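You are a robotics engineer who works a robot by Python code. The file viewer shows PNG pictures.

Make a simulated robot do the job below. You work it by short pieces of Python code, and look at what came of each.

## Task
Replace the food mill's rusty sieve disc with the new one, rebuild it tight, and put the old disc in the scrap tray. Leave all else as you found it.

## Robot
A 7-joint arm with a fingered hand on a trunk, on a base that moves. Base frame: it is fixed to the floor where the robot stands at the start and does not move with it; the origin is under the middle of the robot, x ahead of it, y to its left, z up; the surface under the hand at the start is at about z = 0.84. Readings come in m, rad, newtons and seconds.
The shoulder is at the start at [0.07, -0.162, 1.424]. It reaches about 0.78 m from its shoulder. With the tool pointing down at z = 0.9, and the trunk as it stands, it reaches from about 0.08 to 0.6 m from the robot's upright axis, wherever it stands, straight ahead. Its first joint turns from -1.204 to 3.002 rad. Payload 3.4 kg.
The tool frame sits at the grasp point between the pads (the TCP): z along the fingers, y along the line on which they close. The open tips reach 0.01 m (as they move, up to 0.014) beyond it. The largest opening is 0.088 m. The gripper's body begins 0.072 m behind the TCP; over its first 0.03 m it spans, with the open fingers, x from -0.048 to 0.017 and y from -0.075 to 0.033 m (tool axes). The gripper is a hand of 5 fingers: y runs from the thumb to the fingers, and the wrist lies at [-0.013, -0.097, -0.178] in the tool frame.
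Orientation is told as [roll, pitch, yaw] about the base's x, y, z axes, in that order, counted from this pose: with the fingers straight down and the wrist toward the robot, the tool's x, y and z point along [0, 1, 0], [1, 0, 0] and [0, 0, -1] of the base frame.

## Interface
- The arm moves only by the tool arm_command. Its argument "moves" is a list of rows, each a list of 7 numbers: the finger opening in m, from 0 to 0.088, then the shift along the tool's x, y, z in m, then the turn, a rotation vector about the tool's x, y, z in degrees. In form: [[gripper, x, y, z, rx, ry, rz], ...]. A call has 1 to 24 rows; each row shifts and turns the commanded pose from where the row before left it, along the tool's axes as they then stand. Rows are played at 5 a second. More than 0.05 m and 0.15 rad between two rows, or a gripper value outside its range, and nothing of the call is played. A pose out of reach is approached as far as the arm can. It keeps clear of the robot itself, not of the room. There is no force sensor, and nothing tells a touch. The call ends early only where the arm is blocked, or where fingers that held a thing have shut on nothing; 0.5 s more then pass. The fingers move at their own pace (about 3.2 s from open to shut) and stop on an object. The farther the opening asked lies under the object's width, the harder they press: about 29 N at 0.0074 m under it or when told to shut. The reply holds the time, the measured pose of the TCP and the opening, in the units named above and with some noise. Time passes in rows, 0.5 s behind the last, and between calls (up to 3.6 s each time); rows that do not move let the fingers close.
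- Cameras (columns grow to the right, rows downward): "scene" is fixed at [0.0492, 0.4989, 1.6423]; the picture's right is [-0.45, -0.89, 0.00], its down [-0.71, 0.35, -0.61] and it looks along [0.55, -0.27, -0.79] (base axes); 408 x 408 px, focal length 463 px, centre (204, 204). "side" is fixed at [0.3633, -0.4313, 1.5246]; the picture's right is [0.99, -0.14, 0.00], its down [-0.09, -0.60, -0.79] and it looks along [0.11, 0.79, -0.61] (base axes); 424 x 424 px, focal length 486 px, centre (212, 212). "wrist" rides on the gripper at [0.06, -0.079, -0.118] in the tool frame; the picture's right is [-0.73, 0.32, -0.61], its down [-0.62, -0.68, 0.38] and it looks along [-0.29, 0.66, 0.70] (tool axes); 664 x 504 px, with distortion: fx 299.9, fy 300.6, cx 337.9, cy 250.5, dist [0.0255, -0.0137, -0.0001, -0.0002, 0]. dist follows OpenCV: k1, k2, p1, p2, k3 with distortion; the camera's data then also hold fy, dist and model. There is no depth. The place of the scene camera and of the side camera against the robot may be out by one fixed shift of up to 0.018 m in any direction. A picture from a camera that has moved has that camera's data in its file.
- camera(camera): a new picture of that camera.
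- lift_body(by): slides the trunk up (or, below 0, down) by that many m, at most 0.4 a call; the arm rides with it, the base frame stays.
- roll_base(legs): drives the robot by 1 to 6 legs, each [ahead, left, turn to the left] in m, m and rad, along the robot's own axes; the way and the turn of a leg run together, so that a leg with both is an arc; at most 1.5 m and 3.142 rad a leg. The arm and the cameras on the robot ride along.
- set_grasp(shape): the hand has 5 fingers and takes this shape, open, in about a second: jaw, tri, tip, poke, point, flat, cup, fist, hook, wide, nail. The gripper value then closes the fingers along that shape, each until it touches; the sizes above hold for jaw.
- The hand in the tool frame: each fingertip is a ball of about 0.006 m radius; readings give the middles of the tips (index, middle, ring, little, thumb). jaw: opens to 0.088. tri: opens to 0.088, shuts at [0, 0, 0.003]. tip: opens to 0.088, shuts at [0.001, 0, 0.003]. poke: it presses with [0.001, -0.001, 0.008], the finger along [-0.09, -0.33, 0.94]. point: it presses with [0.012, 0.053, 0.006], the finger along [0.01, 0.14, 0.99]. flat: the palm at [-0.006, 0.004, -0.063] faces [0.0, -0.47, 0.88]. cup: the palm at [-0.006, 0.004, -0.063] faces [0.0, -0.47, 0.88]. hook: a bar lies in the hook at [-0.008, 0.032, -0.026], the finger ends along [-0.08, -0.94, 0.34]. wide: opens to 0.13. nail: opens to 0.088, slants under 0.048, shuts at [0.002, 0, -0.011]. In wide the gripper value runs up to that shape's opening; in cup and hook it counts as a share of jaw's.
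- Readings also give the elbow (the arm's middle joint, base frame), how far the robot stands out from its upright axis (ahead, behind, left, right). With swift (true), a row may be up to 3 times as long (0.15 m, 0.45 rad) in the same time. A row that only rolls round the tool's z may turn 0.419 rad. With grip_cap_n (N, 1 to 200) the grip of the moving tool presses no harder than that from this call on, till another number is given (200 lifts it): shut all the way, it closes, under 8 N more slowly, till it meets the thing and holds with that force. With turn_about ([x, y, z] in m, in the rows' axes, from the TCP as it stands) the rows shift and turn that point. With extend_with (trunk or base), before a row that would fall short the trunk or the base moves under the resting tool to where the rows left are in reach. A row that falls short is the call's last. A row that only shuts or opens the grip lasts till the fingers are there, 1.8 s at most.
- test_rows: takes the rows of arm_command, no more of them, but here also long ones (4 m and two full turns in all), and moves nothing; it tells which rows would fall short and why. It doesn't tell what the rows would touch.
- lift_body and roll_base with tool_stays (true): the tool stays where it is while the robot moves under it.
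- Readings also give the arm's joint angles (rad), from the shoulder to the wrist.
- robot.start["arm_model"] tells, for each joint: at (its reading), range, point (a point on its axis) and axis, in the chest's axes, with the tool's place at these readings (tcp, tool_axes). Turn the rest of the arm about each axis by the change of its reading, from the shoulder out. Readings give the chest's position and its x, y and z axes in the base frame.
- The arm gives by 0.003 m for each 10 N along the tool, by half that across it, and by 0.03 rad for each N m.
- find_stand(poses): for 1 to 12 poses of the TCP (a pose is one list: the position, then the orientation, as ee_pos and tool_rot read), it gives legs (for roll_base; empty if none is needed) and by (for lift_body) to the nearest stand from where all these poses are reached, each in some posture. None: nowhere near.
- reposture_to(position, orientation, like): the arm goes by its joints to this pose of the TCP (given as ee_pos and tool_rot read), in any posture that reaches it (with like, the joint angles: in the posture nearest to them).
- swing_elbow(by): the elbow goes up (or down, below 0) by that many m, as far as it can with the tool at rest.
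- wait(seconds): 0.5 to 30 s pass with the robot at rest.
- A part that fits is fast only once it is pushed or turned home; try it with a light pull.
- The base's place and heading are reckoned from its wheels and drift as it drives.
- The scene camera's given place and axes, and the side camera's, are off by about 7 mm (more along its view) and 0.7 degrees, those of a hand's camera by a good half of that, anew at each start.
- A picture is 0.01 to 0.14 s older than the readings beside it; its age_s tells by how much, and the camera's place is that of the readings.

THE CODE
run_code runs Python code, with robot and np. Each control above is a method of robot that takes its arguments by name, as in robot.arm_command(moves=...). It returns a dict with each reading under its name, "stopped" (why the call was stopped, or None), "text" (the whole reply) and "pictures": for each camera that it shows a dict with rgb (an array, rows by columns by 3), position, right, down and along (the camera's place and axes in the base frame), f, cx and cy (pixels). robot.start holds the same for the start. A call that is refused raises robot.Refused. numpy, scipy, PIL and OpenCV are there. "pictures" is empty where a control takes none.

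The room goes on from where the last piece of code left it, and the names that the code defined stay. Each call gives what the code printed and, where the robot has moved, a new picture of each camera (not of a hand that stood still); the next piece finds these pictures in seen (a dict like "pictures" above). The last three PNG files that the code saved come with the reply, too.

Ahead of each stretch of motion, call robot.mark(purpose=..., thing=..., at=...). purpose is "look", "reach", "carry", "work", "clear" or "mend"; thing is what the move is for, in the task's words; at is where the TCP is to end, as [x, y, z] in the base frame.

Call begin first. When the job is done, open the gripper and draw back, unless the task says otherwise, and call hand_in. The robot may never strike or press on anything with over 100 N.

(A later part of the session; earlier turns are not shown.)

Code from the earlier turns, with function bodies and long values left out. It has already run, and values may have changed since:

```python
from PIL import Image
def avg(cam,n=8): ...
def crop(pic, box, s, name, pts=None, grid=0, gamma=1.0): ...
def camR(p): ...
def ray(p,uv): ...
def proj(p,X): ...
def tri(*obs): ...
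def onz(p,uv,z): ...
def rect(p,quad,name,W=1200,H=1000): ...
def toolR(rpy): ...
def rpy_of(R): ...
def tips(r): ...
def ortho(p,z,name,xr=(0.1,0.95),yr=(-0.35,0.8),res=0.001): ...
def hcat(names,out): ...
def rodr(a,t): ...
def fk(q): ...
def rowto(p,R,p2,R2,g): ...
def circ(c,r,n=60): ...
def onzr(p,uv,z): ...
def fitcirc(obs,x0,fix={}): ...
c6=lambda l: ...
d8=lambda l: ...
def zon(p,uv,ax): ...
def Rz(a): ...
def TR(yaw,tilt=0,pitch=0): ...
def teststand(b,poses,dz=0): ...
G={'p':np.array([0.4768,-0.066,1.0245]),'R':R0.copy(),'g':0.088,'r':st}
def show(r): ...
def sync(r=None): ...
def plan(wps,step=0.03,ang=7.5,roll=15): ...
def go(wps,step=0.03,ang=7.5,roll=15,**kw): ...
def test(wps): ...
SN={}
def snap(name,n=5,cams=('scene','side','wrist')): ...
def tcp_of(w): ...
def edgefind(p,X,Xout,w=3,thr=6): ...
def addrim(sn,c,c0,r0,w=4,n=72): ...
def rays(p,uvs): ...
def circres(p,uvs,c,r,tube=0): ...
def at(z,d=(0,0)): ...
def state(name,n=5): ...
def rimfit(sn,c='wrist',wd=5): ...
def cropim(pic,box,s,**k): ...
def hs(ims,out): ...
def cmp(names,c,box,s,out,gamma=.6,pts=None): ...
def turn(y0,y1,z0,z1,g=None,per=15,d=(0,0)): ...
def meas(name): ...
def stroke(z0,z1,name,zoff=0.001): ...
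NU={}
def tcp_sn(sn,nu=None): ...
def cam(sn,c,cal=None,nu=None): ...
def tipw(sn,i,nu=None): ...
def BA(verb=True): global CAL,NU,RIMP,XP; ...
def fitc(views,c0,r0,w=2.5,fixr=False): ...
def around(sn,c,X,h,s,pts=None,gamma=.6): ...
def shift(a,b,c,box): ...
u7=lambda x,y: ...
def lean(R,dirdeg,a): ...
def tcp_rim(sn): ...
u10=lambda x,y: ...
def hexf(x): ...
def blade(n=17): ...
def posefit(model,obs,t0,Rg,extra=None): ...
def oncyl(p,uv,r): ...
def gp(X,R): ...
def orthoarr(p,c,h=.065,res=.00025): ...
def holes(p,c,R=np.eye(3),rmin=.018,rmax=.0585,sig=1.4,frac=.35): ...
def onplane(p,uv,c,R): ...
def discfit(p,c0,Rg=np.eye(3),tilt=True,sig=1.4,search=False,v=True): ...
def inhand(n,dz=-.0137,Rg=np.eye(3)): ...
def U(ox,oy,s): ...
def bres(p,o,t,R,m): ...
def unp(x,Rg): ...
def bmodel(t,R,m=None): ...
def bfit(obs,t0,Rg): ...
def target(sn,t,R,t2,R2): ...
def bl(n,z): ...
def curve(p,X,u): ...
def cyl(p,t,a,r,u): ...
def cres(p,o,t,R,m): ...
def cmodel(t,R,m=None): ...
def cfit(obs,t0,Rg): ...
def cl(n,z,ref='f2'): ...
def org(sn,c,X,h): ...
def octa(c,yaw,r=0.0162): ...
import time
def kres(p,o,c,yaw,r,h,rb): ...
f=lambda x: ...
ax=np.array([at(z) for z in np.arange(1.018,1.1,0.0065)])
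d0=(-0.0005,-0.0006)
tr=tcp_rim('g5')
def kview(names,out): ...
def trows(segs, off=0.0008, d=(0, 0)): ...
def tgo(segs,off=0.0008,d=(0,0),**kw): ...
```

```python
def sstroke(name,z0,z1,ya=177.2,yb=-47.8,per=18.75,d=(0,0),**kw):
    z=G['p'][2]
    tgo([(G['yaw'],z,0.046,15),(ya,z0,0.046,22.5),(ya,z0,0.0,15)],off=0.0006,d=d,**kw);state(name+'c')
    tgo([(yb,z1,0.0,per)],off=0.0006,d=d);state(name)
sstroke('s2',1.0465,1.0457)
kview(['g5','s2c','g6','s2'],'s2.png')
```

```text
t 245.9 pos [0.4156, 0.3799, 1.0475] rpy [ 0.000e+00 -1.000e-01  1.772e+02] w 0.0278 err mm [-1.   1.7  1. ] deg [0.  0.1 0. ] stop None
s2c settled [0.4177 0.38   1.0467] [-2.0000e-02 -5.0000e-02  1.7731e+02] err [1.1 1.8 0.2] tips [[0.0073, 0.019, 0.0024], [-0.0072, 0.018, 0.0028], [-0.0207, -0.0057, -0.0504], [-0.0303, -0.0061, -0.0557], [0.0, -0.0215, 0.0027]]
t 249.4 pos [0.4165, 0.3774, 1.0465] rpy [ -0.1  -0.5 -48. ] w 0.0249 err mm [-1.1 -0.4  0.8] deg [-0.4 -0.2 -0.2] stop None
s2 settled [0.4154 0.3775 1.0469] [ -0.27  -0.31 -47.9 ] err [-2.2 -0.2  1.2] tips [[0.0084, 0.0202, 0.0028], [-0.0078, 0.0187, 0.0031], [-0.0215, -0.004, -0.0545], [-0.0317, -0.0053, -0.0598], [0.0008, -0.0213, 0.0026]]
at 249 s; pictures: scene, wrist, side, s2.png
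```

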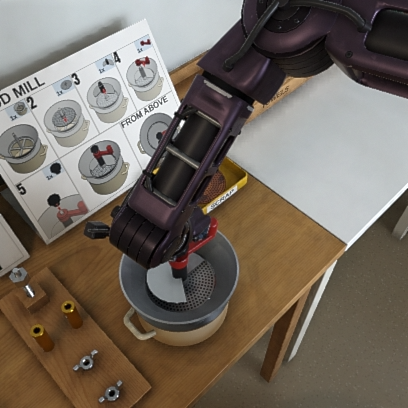

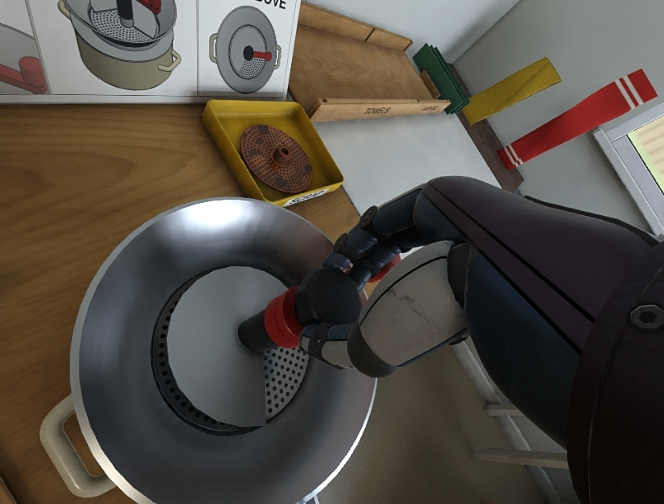

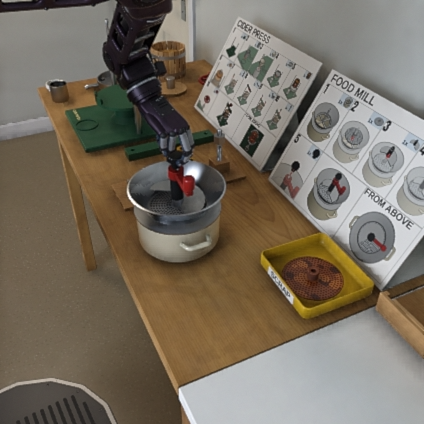

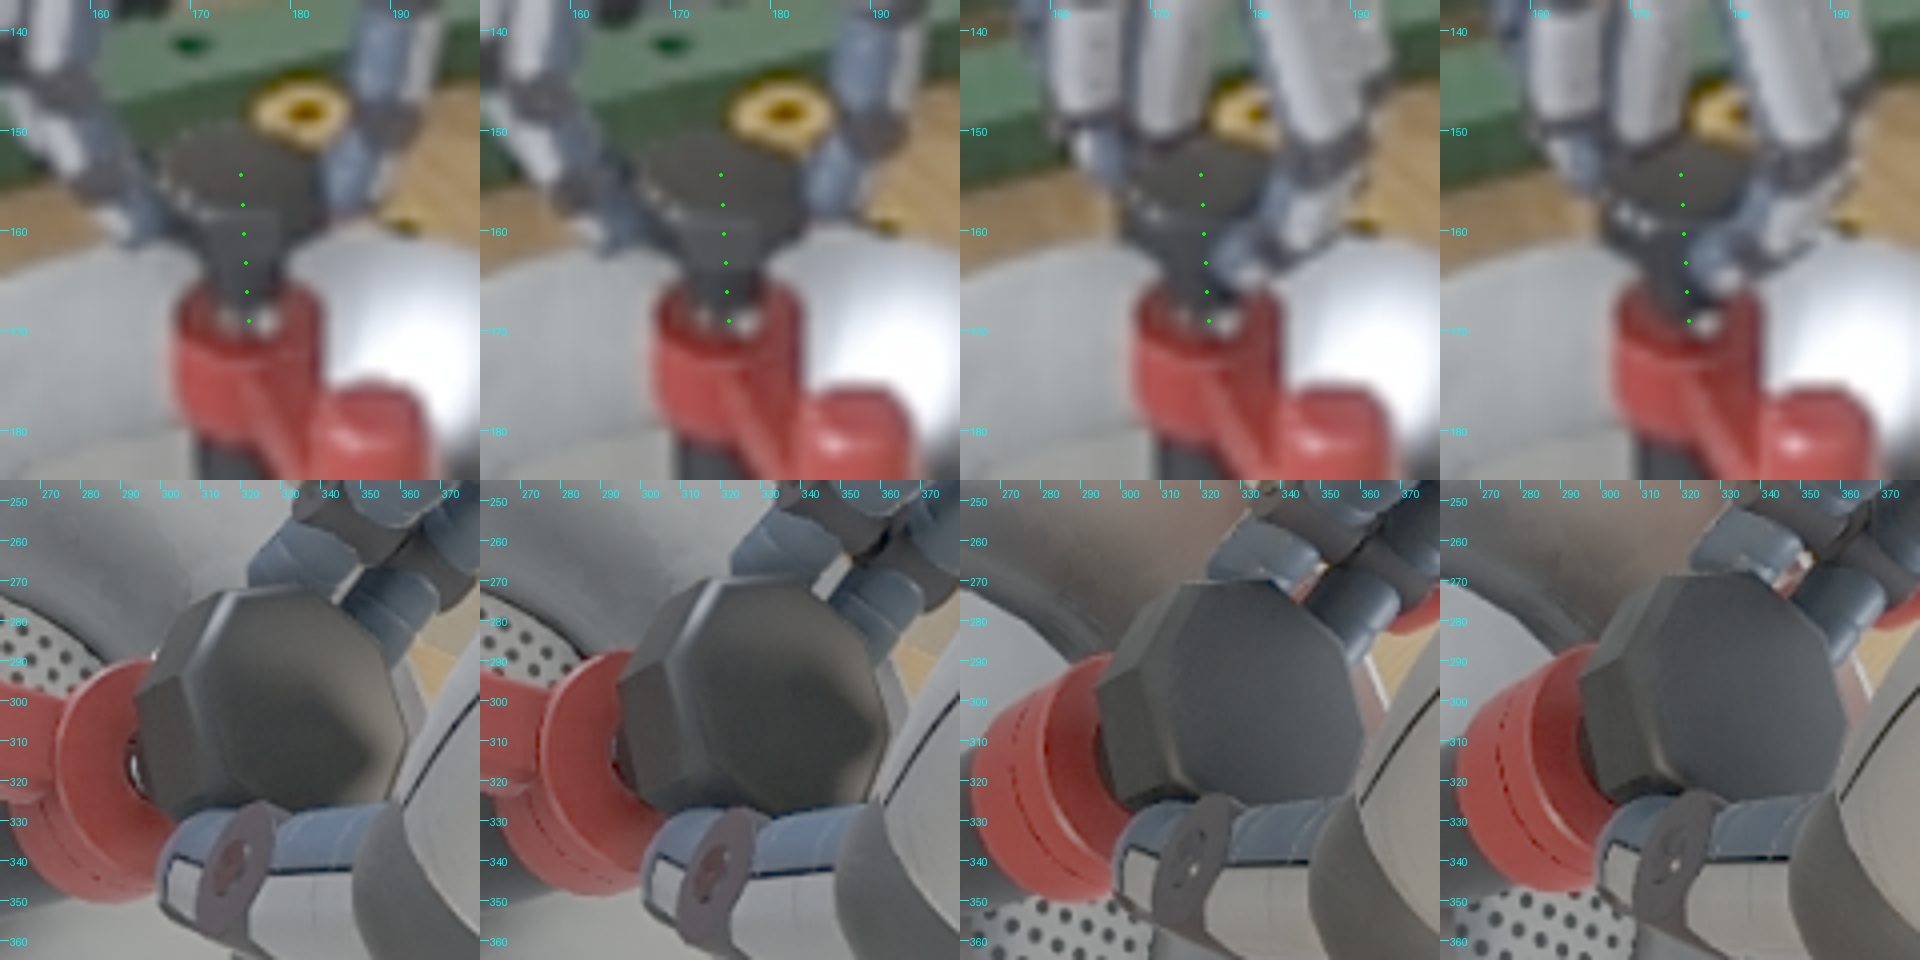

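```python
sstroke('s3',1.0455,1.0447)
def gap(s,ref='k1'):
    try:
        k=np.array(shift(ref,s,'wrist',(296,272,325,318)));h=np.array(shift(ref,s,'wrist',(264,296,292,345)))
        ks=np.array(shift(ref,s,'side',(166,155,178,166)))
        print(s,'knob',k.round(2),'hub',h.round(2),'rel',(k-h).round(2),'side',ks.round(2))
    except Exception as e: print(s,'x')
for s in ['k0','k8c','k9c','k10c','k12c','k13c','g6','s2','s3']:gap(s)
kview(['k1','k10c','s2','s3'],'s3.png')
```

```text
t 254.2 pos [0.4172, 0.3797, 1.0462] rpy [ 1.00e-01 -1.00e-01  1.77e+02] w 0.0263 err mm [0.6 1.5 0.7] deg [-0.1  0.1 -0.2] stop None
s3c settled [0.419  0.3804 1.0463] [ 1.7000e-01 -1.0000e-02  1.7704e+02] err [2.4 2.2 0.8] tips [[0.0082, 0.019, 0.0033], [-0.0074, 0.019, 0.0022], [-0.0211, -0.0058, -0.0497], [-0.0302, -0.0071, -0.0549], [-0.0007, -0.0211, 0.0022]]
t 257.7 pos [0.4154, 0.3774, 1.0453] rpy [ -0.1  -0.3 -48.2] w 0.0234 err mm [-2.2 -0.4  0.6] deg [-0.3 -0.2 -0.4] stop None
s3 settled [0.4154 0.3773 1.045 ] [ 3.000e-02 -1.200e-01 -4.828e+01] err [-2.2 -0.5  0.3] tips [[0.0066, 0.0187, 0.0032], [-0.0082, 0.0179, 0.0031], [-0.021, -0.0045, -0.0548], [-0.0306, -0.0048, -0.0593], [0.0019, -0.0212, 0.0038]]
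k0 knob [-2.27  4.38] hub [-2.51  4.11] rel [0.24 0.27] side [0.16 0.06]
k8c knob [ 3.22 -0.3 ] hub [2.34 0.7 ] rel [ 0.88 -1.  ] side [ 0.44 -0.48]
k9c knob [ 2.15 -0.3 ] hub [0.49 0.82] rel [ 1.66 -1.12] side [ 0.19 -0.71]
k10c knob [ 0.21 -0.49] hub [-1.47  0.58] rel [ 1.68 -1.07] side [ 0.35 -1.11]
k12c knob [-0.23 -0.53] hub [-2.13  0.42] rel [ 1.9  -0.95] side [ 0.08 -1.68]
k13c knob [-0.6   2.81] hub [-3.37  4.1 ] rel [ 2.77 -1.29] side [ 0.57 -1.49]
g6 knob [-3.41  1.34] hub [-5.71  3.64] rel [ 2.3 -2.3] side [ 0.49 -1.56]
s2 knob [-2.5  -0.97] hub [-4.21  0.9 ] rel [ 1.71 -1.87] side [ 0.27 -1.21]
s3 knob [-3.15 -1.63] hub [-3.8   0.77] rel [ 0.65 -2.4 ] side [-0.11 -1.07]
at 258 s; pictures: scene, wrist, side, s3.png
```

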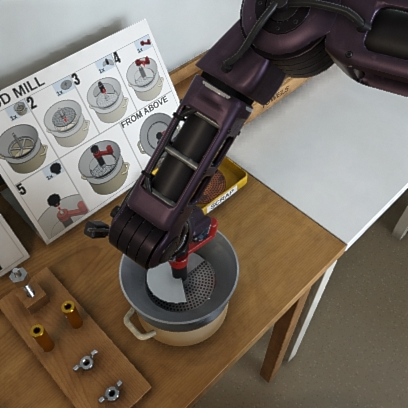

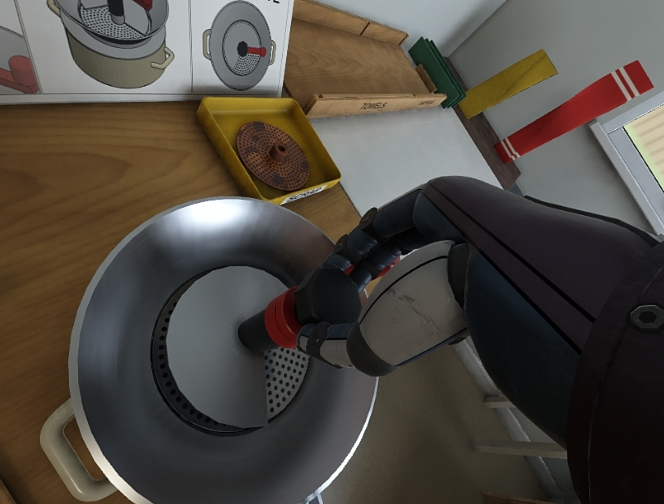

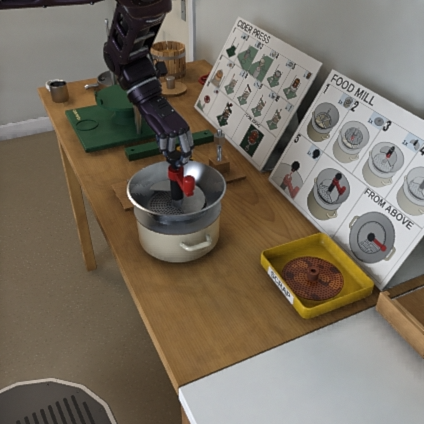

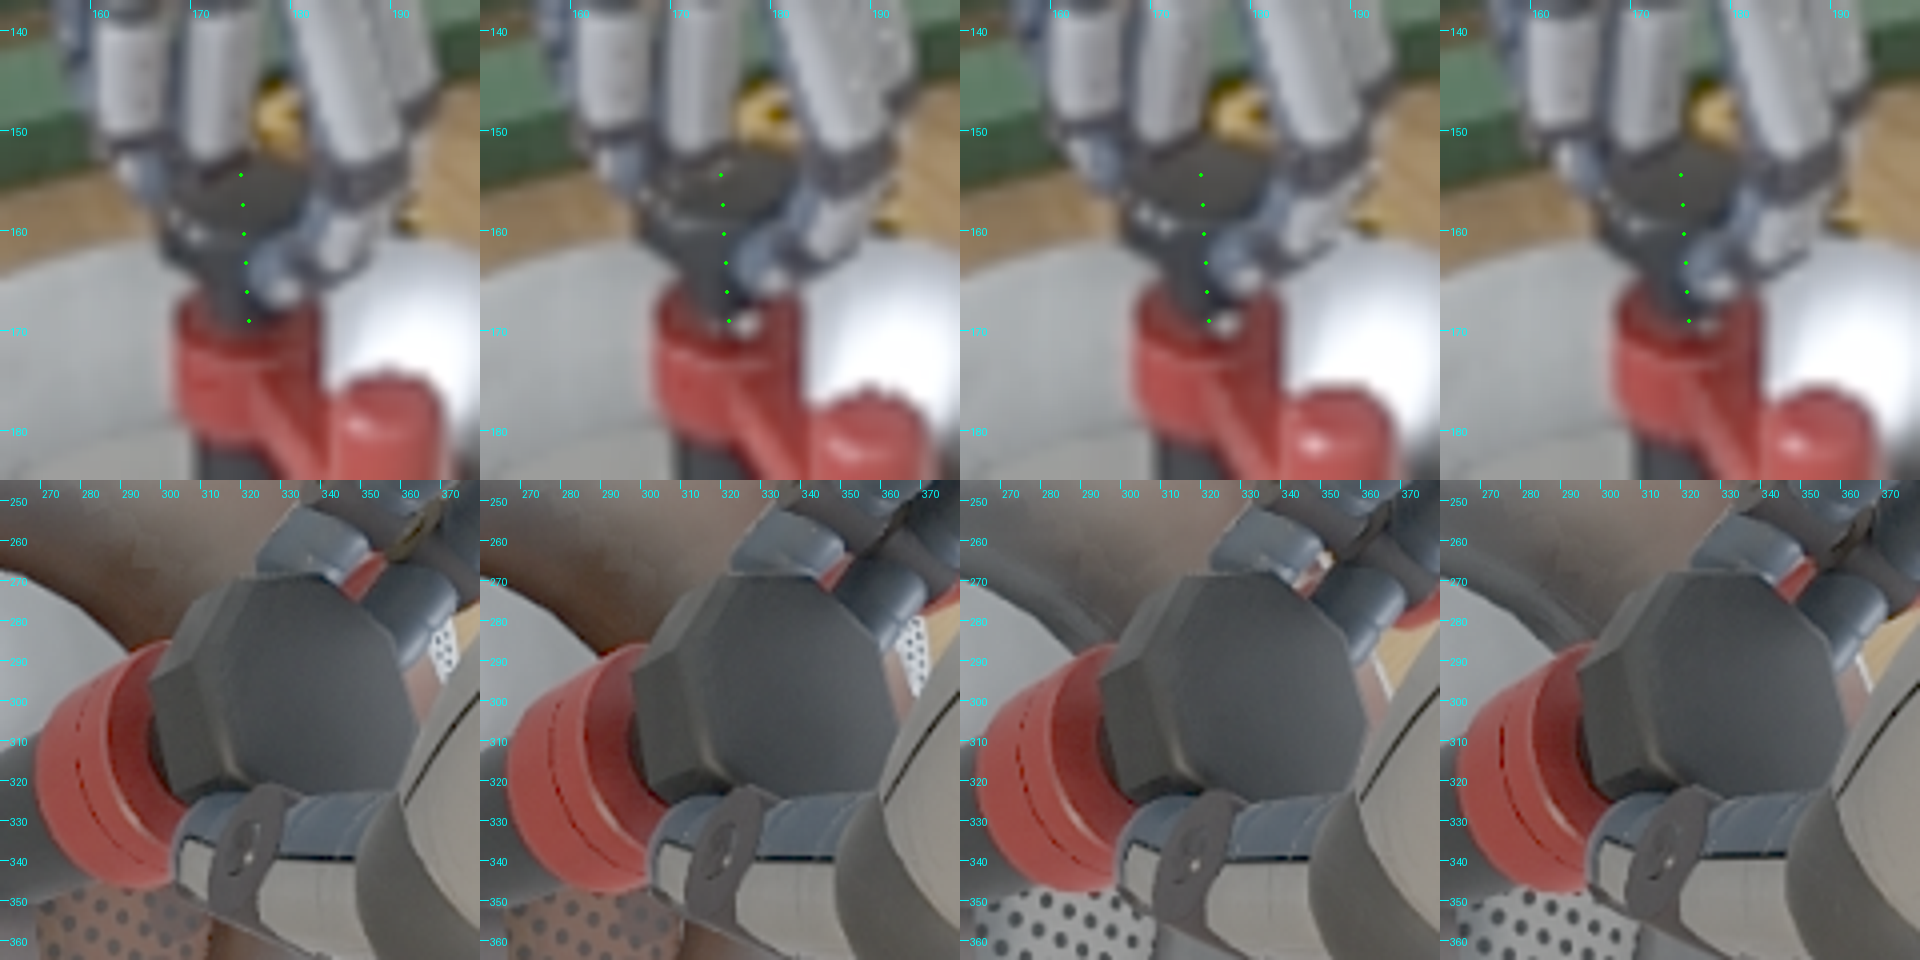

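```python
sstroke('s4',1.0448,1.0440,d=(-0.0003,0))
gap('s4')
kview(['k1','k9c','s4c','s4'],'s4.png')
```

```text
t 262.8 pos [0.4164, 0.3795, 1.0424] rpy [  0.3  -0.2 177.2] w 0.0278 err mm [ 0.1  1.3 -2.4] deg [-0.3  0.2  0. ] stop None
s4c settled [0.4157 0.382  1.044 ] [ 4.2000e-01 -1.4000e-01  1.7726e+02] err [-0.6  3.7 -0.8] tips [[0.0079, 0.0208, 0.0039], [-0.0069, 0.0185, 0.0033], [-0.0207, -0.0065, -0.0513], [-0.0307, -0.0064, -0.0561], [0.0, -0.0214, 0.002]]
t 266.2 pos [0.4169, 0.3779, 1.0423] rpy [ -0.1  -0.4 -47.8] w 0.0231 err mm [-0.4  0.1 -1.7] deg [-0.3 -0.2 -0. ] stop None
s4 settled [0.4162 0.3771 1.0437] [ -0.06  -0.47 -47.88] err [-1.1 -0.7 -0.3] tips [[0.0084, 0.0197, 0.0037], [-0.0081, 0.017, 0.0028], [-0.0215, -0.0034, -0.0539], [-0.0314, -0.0051, -0.059], [0.0, -0.0222, 0.0032]]
s4 knob [-1.69 -1.31] hub [-2.18  0.42] rel [ 0.49 -1.73] side [-0.02 -0.83]
at 266 s; pictures: scene, wrist, side, s4.png
```

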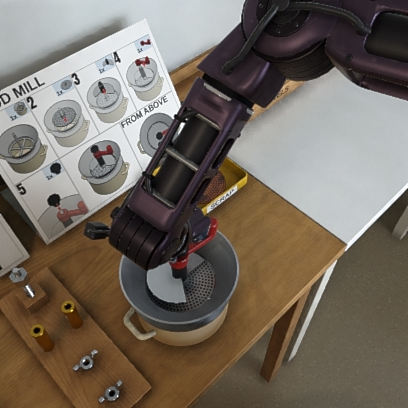

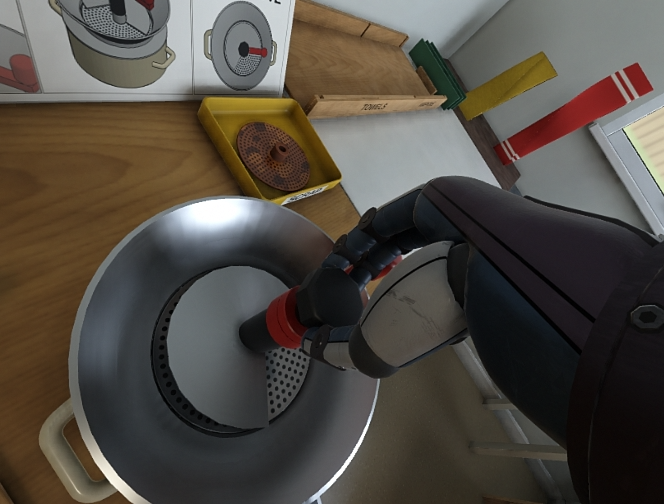

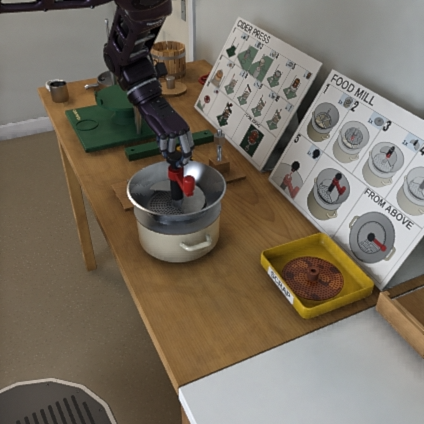

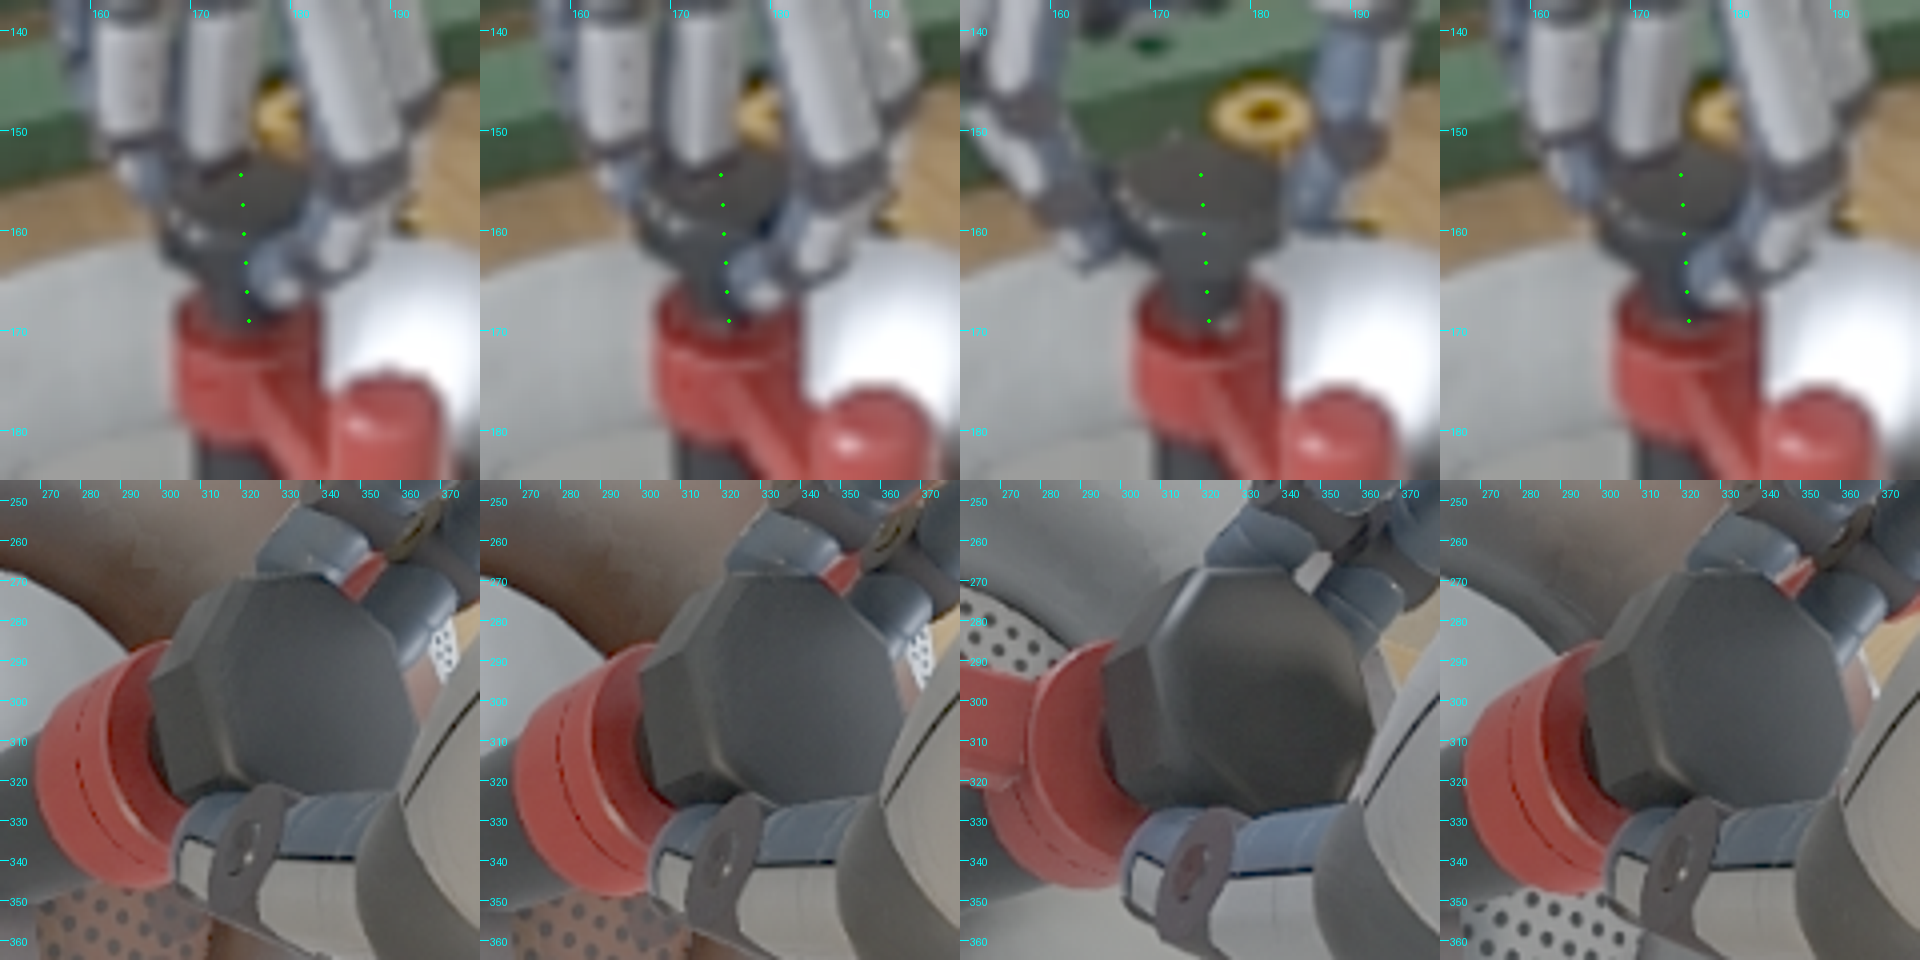

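```python
sstroke('s5',1.0448,1.0440,d=(-0.0002,-0.0005))
gap('s5')
for s in ['k1','k2','k3','k4','k5','k6','k7']:
    print(s,np.degrees(rpy_of(SN[s]['R'])).round(1),np.degrees(rpy_of(tcp_of(SN[s]['wrist'])[1])).round(2),np.degrees(SN[s]['r']['tool_rot']).round(1),SN[s]['r']['width'],[SN[s]['r']['fingertips'][i] for i in(0,1,4)])
kview(['k1','k2','k3','k4'],'s5a.png')
kview(['k1','k8c','s5c','s5'],'s5.png')
```

```text
t 271.2 pos [0.4161, 0.3806, 1.0427] rpy [ 3.000e-01 -1.000e-01  1.771e+02] w 0.0269 err mm [-0.3  2.9 -2.1] deg [-0.3  0.1 -0.1] stop None
s5c settled [0.4174 0.3799 1.0431] [3.4000e-01 1.3000e-01 1.7708e+02] err [ 1.   2.2 -1.7] tips [[0.0084, 0.0197, 0.0037], [-0.0069, 0.0196, 0.0031], [-0.0199, -0.0058, -0.0508], [-0.0299, -0.0075, -0.0563], [0.0, -0.0222, 0.0032]]
t 274.8 pos [0.4159, 0.3763, 1.0423] rpy [ -0.3  -0.3 -47.8] w 0.0246 err mm [-1.5 -1.  -1.7] deg [-0.4  0.1  0. ] stop None
s5 settled [0.4172 0.3782 1.0437] [ -0.35  -0.31 -47.9 ] err [-0.2  0.9 -0.3] tips [[0.0057, 0.0188, 0.0026], [-0.008, 0.0181, 0.0025], [-0.0213, -0.0035, -0.0541], [-0.0308, -0.0057, -0.0592], [0.0014, -0.0219, 0.0022]]
s5 knob [-2.16 -1.76] hub [-2.51  0.  ] rel [ 0.35 -1.76] side [-0.06 -0.53]
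k1 [  0.    0.  -47.8] [ -0.14   0.2  -47.7 ] [ -0.1   0.1 -47.6] 0.0252 [[0.0072, 0.02, 0.0029], [-0.0071, 0.0194, 0.0018], [-0.0003, -0.021, 0.0021]]
k2 [ 0.   0.  -2.8] [-0.26  0.38 -2.74] [-0.1  0.3 -2.8] 0.0249 [[0.0084, 0.0195, 0.0035], [-0.0068, 0.0194, 0.0032], [-0.0027, -0.0201, 0.0021]]
k3 [  0.    0.  109.7] [  0.17   0.31 109.64] [  0.2   0.3 109.8] 0.0254 [[0.0087, 0.0198, 0.0029], [-0.0086, 0.0201, 0.0031], [-0.0002, -0.0195, 0.0025]]
k4 [  0.    0.  177.2] [  0.32  -0.29 177.31] [  0.2  -0.3 177.3] 0.0254 [[0.0087, 0.0198, 0.0029], [-0.0086, 0.0201, 0.0031], [0.0009, -0.0193, 0.0021]]
k5 [  0.    0.  -47.8] [ -0.21   0.27 -47.79] [ -0.2   0.1 -47.8] 0.0465 [[0.0072, 0.0286, 0.0035], [-0.007, 0.0297, 0.0026], [0.0003, -0.0303, 0.0025]]
k6 [  0.    0.  -47.8] [ -0.22   0.31 -47.7 ] [ -0.2   0.2 -47.8] 0.0237 [[0.0079, 0.0195, 0.0037], [-0.0098, 0.0181, 0.003], [-0.0007, -0.02, 0.0016]]
k7 [  0.    0.  177.2] [-8.0000e-02 -1.0000e-02  1.7745e+02] [  0.   -0.2 177.4] 0.0247 [[0.0081, 0.0193, 0.0025], [-0.0079, 0.0193, 0.0029], [-0.0006, -0.0207, 0.0011]]
at 275 s; pictures: scene, wrist, side, s5a.png, s5.png
```

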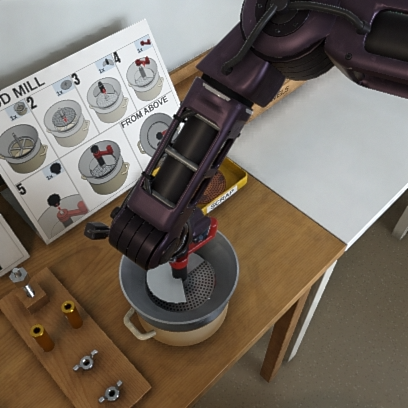

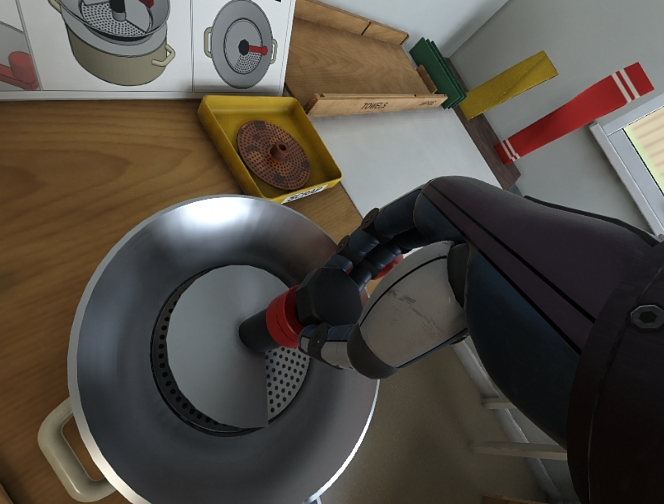

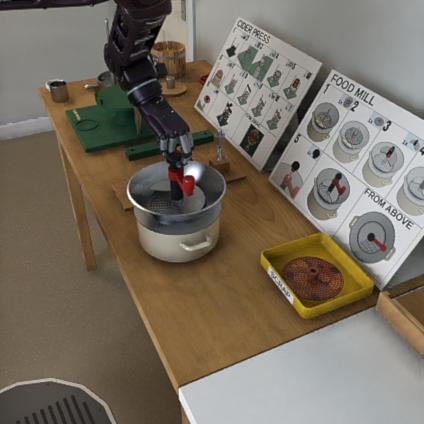

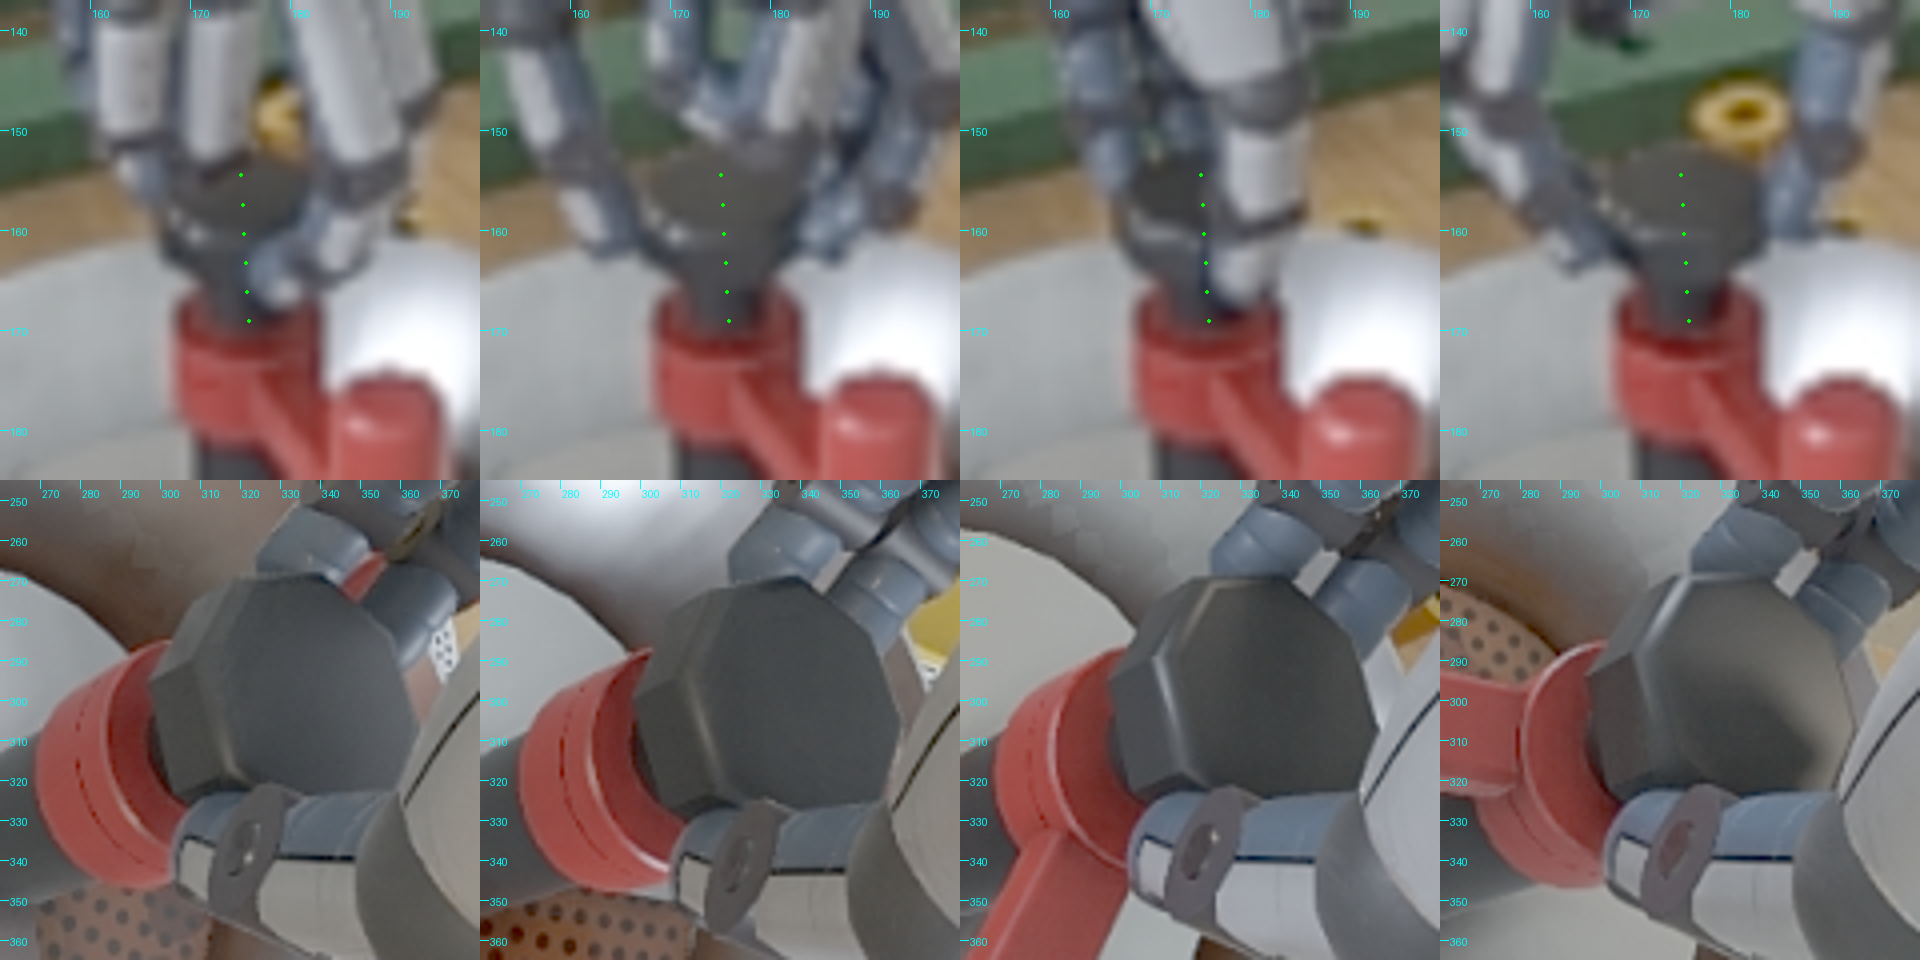

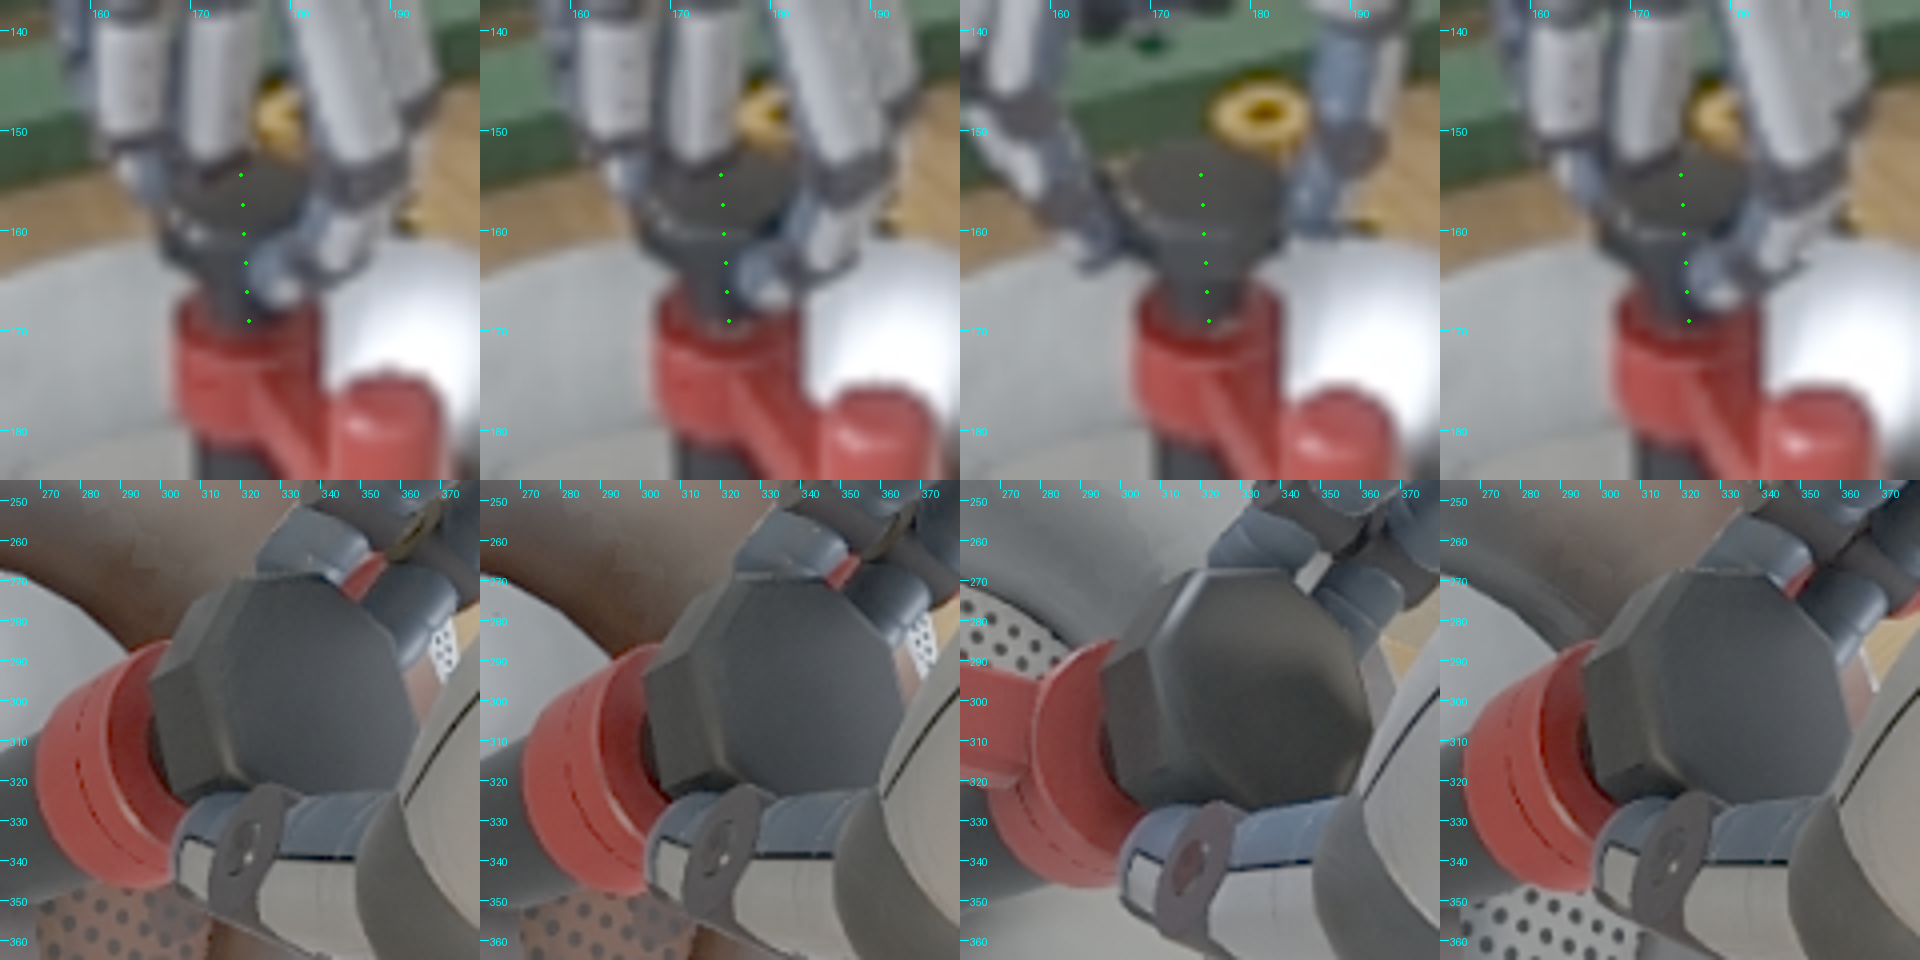

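```python
sstroke('s6',1.0445,1.0440,yb=12.2,per=15,d=(-0.0002,-0.0005),grip_cap_n=200)
def mill(s,ref='g0'):
    o=[]
    for c,b,n in(('side',(176,232,216,256),'pot handle'),('scene',(118,305,150,342),'pot handle'),('side',(183,178,198,200),'crank handle')):
        try:o.append((n,c,shift(ref,s,c,b).tolist()))
        except Exception:o.append((n,'x'))
    print(s,o)
for s in('start','s5','s6'):mill(s)
kview(['k2','k4','s6c','s6'],'s6.png')
```

```text
t 279.5 pos [0.418, 0.3804, 1.0438] rpy [ 3.00e-01 -1.00e-01  1.77e+02] w 0.0223 err mm [ 1.6  2.7 -0.7] deg [-0.3  0.1 -0.2] stop None
s6c settled [0.418  0.3805 1.0441] [ 4.3000e-01 -1.0000e-02  1.7697e+02] err [ 1.6  2.8 -0.4] tips [[0.0086, 0.0195, 0.0038], [-0.008, 0.0181, 0.0025], [-0.0211, -0.006, -0.0513], [-0.0299, -0.0071, -0.0564], [-0.0012, -0.0199, 0.0025]]
t 282.7 pos [0.4183, 0.3763, 1.0443] rpy [-0.3 -0.1 11.7] w 0.0206 err mm [ 0.7 -1.5  0.3] deg [-0.3 -0.1 -0.5] stop None
s6 settled [0.4188 0.3753 1.0438] [-3.600e-01 -1.000e-02  1.161e+01] err [ 1.2 -2.5 -0.2] tips [[0.0067, 0.0192, 0.0034], [-0.0075, 0.0154, 0.0039], [-0.0209, -0.0048, -0.055], [-0.0313, -0.0038, -0.0599], [0.003, -0.0218, 0.0028]]
start [('pot handle', 'x'), ('pot handle', 'scene', [0.23, 0.2]), ('crank handle', 'side', [1.34, 2.57])]
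s5 [('pot handle', 'side', [-0.01, 0.07]), ('pot handle', 'scene', [-0.03, 0.01]), ('crank handle', 'side', [0.39, 0.09])]
s6 [('pot handle', 'side', [0.0, 0.04]), ('pot handle', 'scene', [-0.02, 0.03]), ('crank handle', 'side', [0.25, -0.23])]
at 283 s; pictures: scene, wrist, side, s6.png
```

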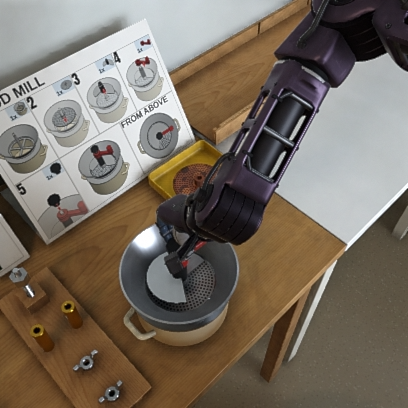

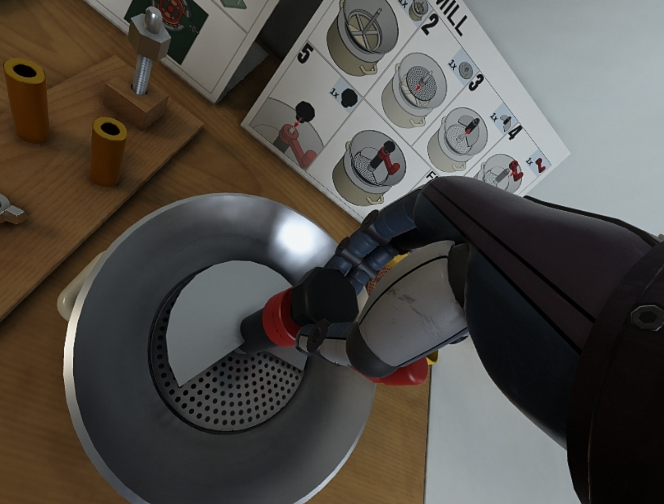

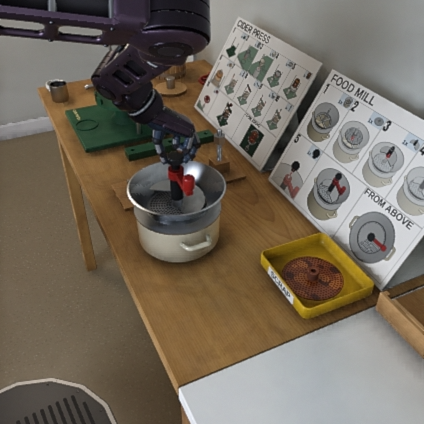

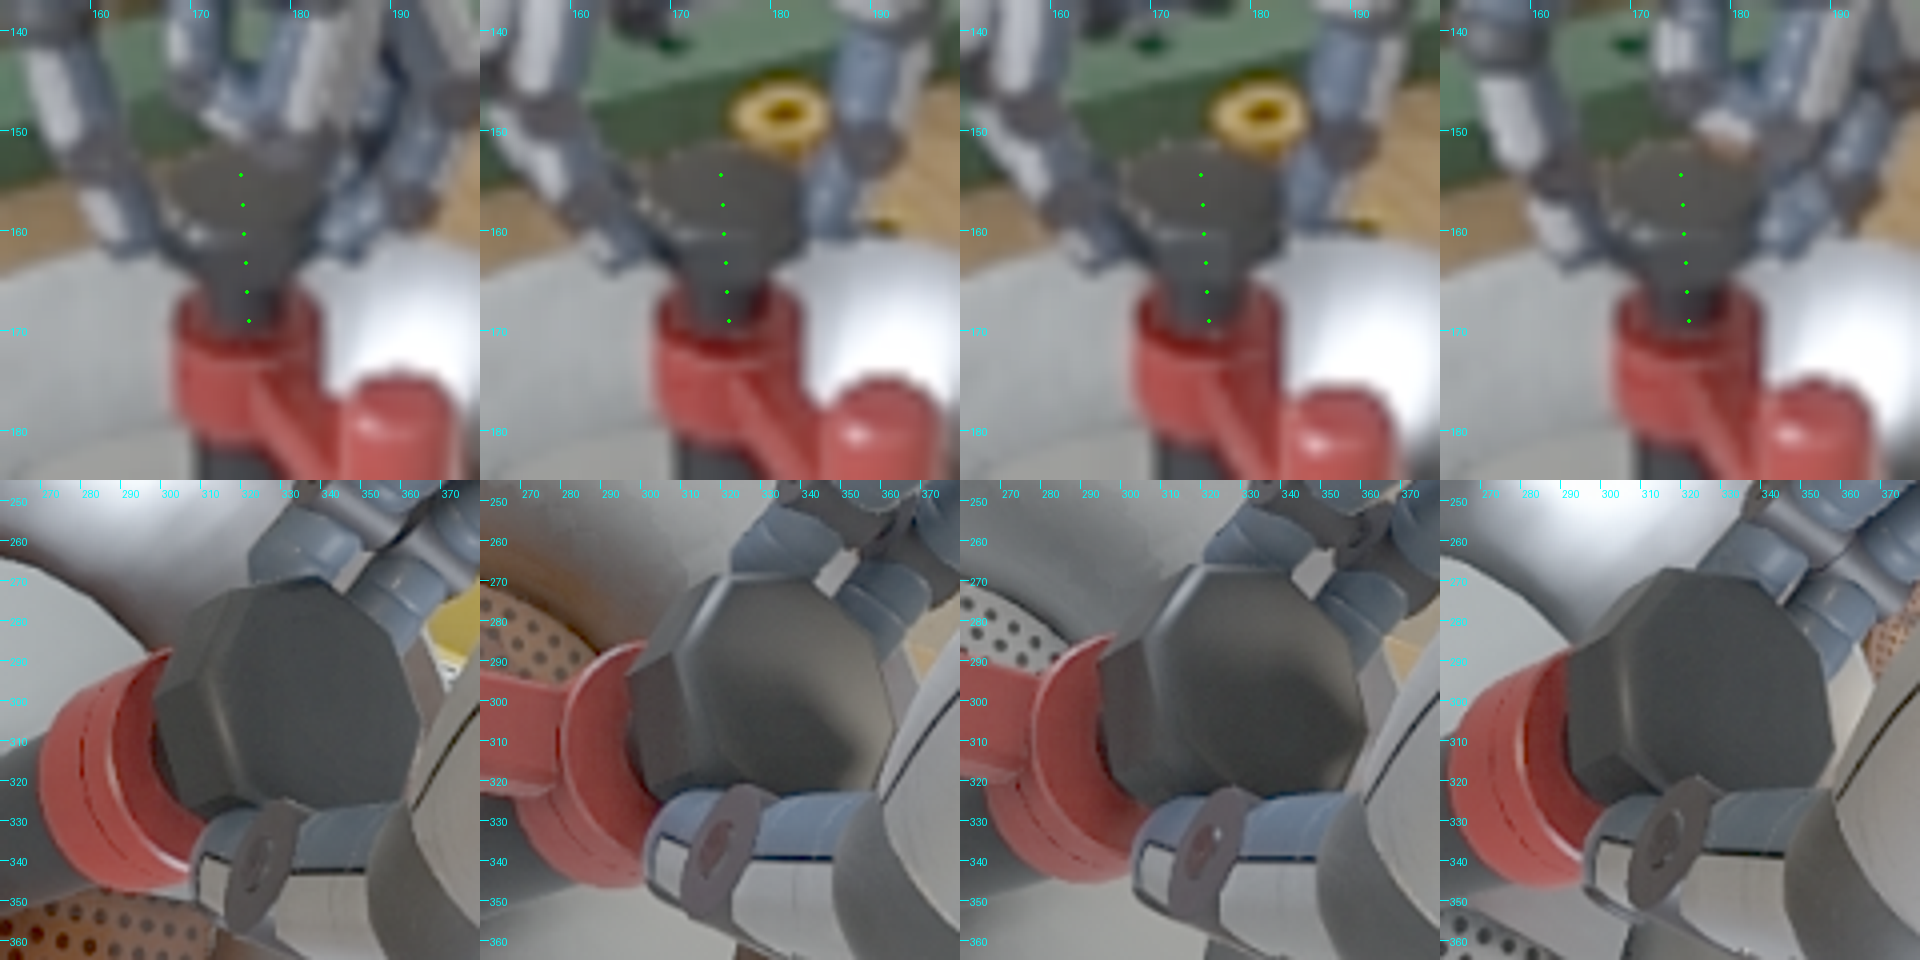

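```python
tgo([(-17.8,1.0439,0.0,10)],off=0.0006,d=(-0.0005,0.0008));state('s6b');mill('s6b')
kview(['k1','k2','s6','s6b'],'s6b.png')
```

```text
t 283.8 pos [0.4169, 0.3775, 1.0434] rpy [ -0.4  -0.2 -18.3] w 0.0207 err mm [-0.4 -1.3 -0.5] deg [-0.5 -0.1 -0.5] stop None
s6b settled [0.4173 0.3776 1.0437] [ -0.42  -0.21 -18.19] err [-0.  -1.2 -0.2] tips [[0.0067, 0.0192, 0.0034], [-0.0066, 0.0174, 0.0025], [-0.0209, -0.0048, -0.055], [-0.0313, -0.0038, -0.0599], [-0.0018, -0.0207, 0.002]]
s6b [('pot handle', 'side', [-0.01, 0.04]), ('pot handle', 'scene', [-0.02, 0.0]), ('crank handle', 'side', [0.23, -0.24])]
at 284 s; pictures: scene, wrist, side, s6b.png
```

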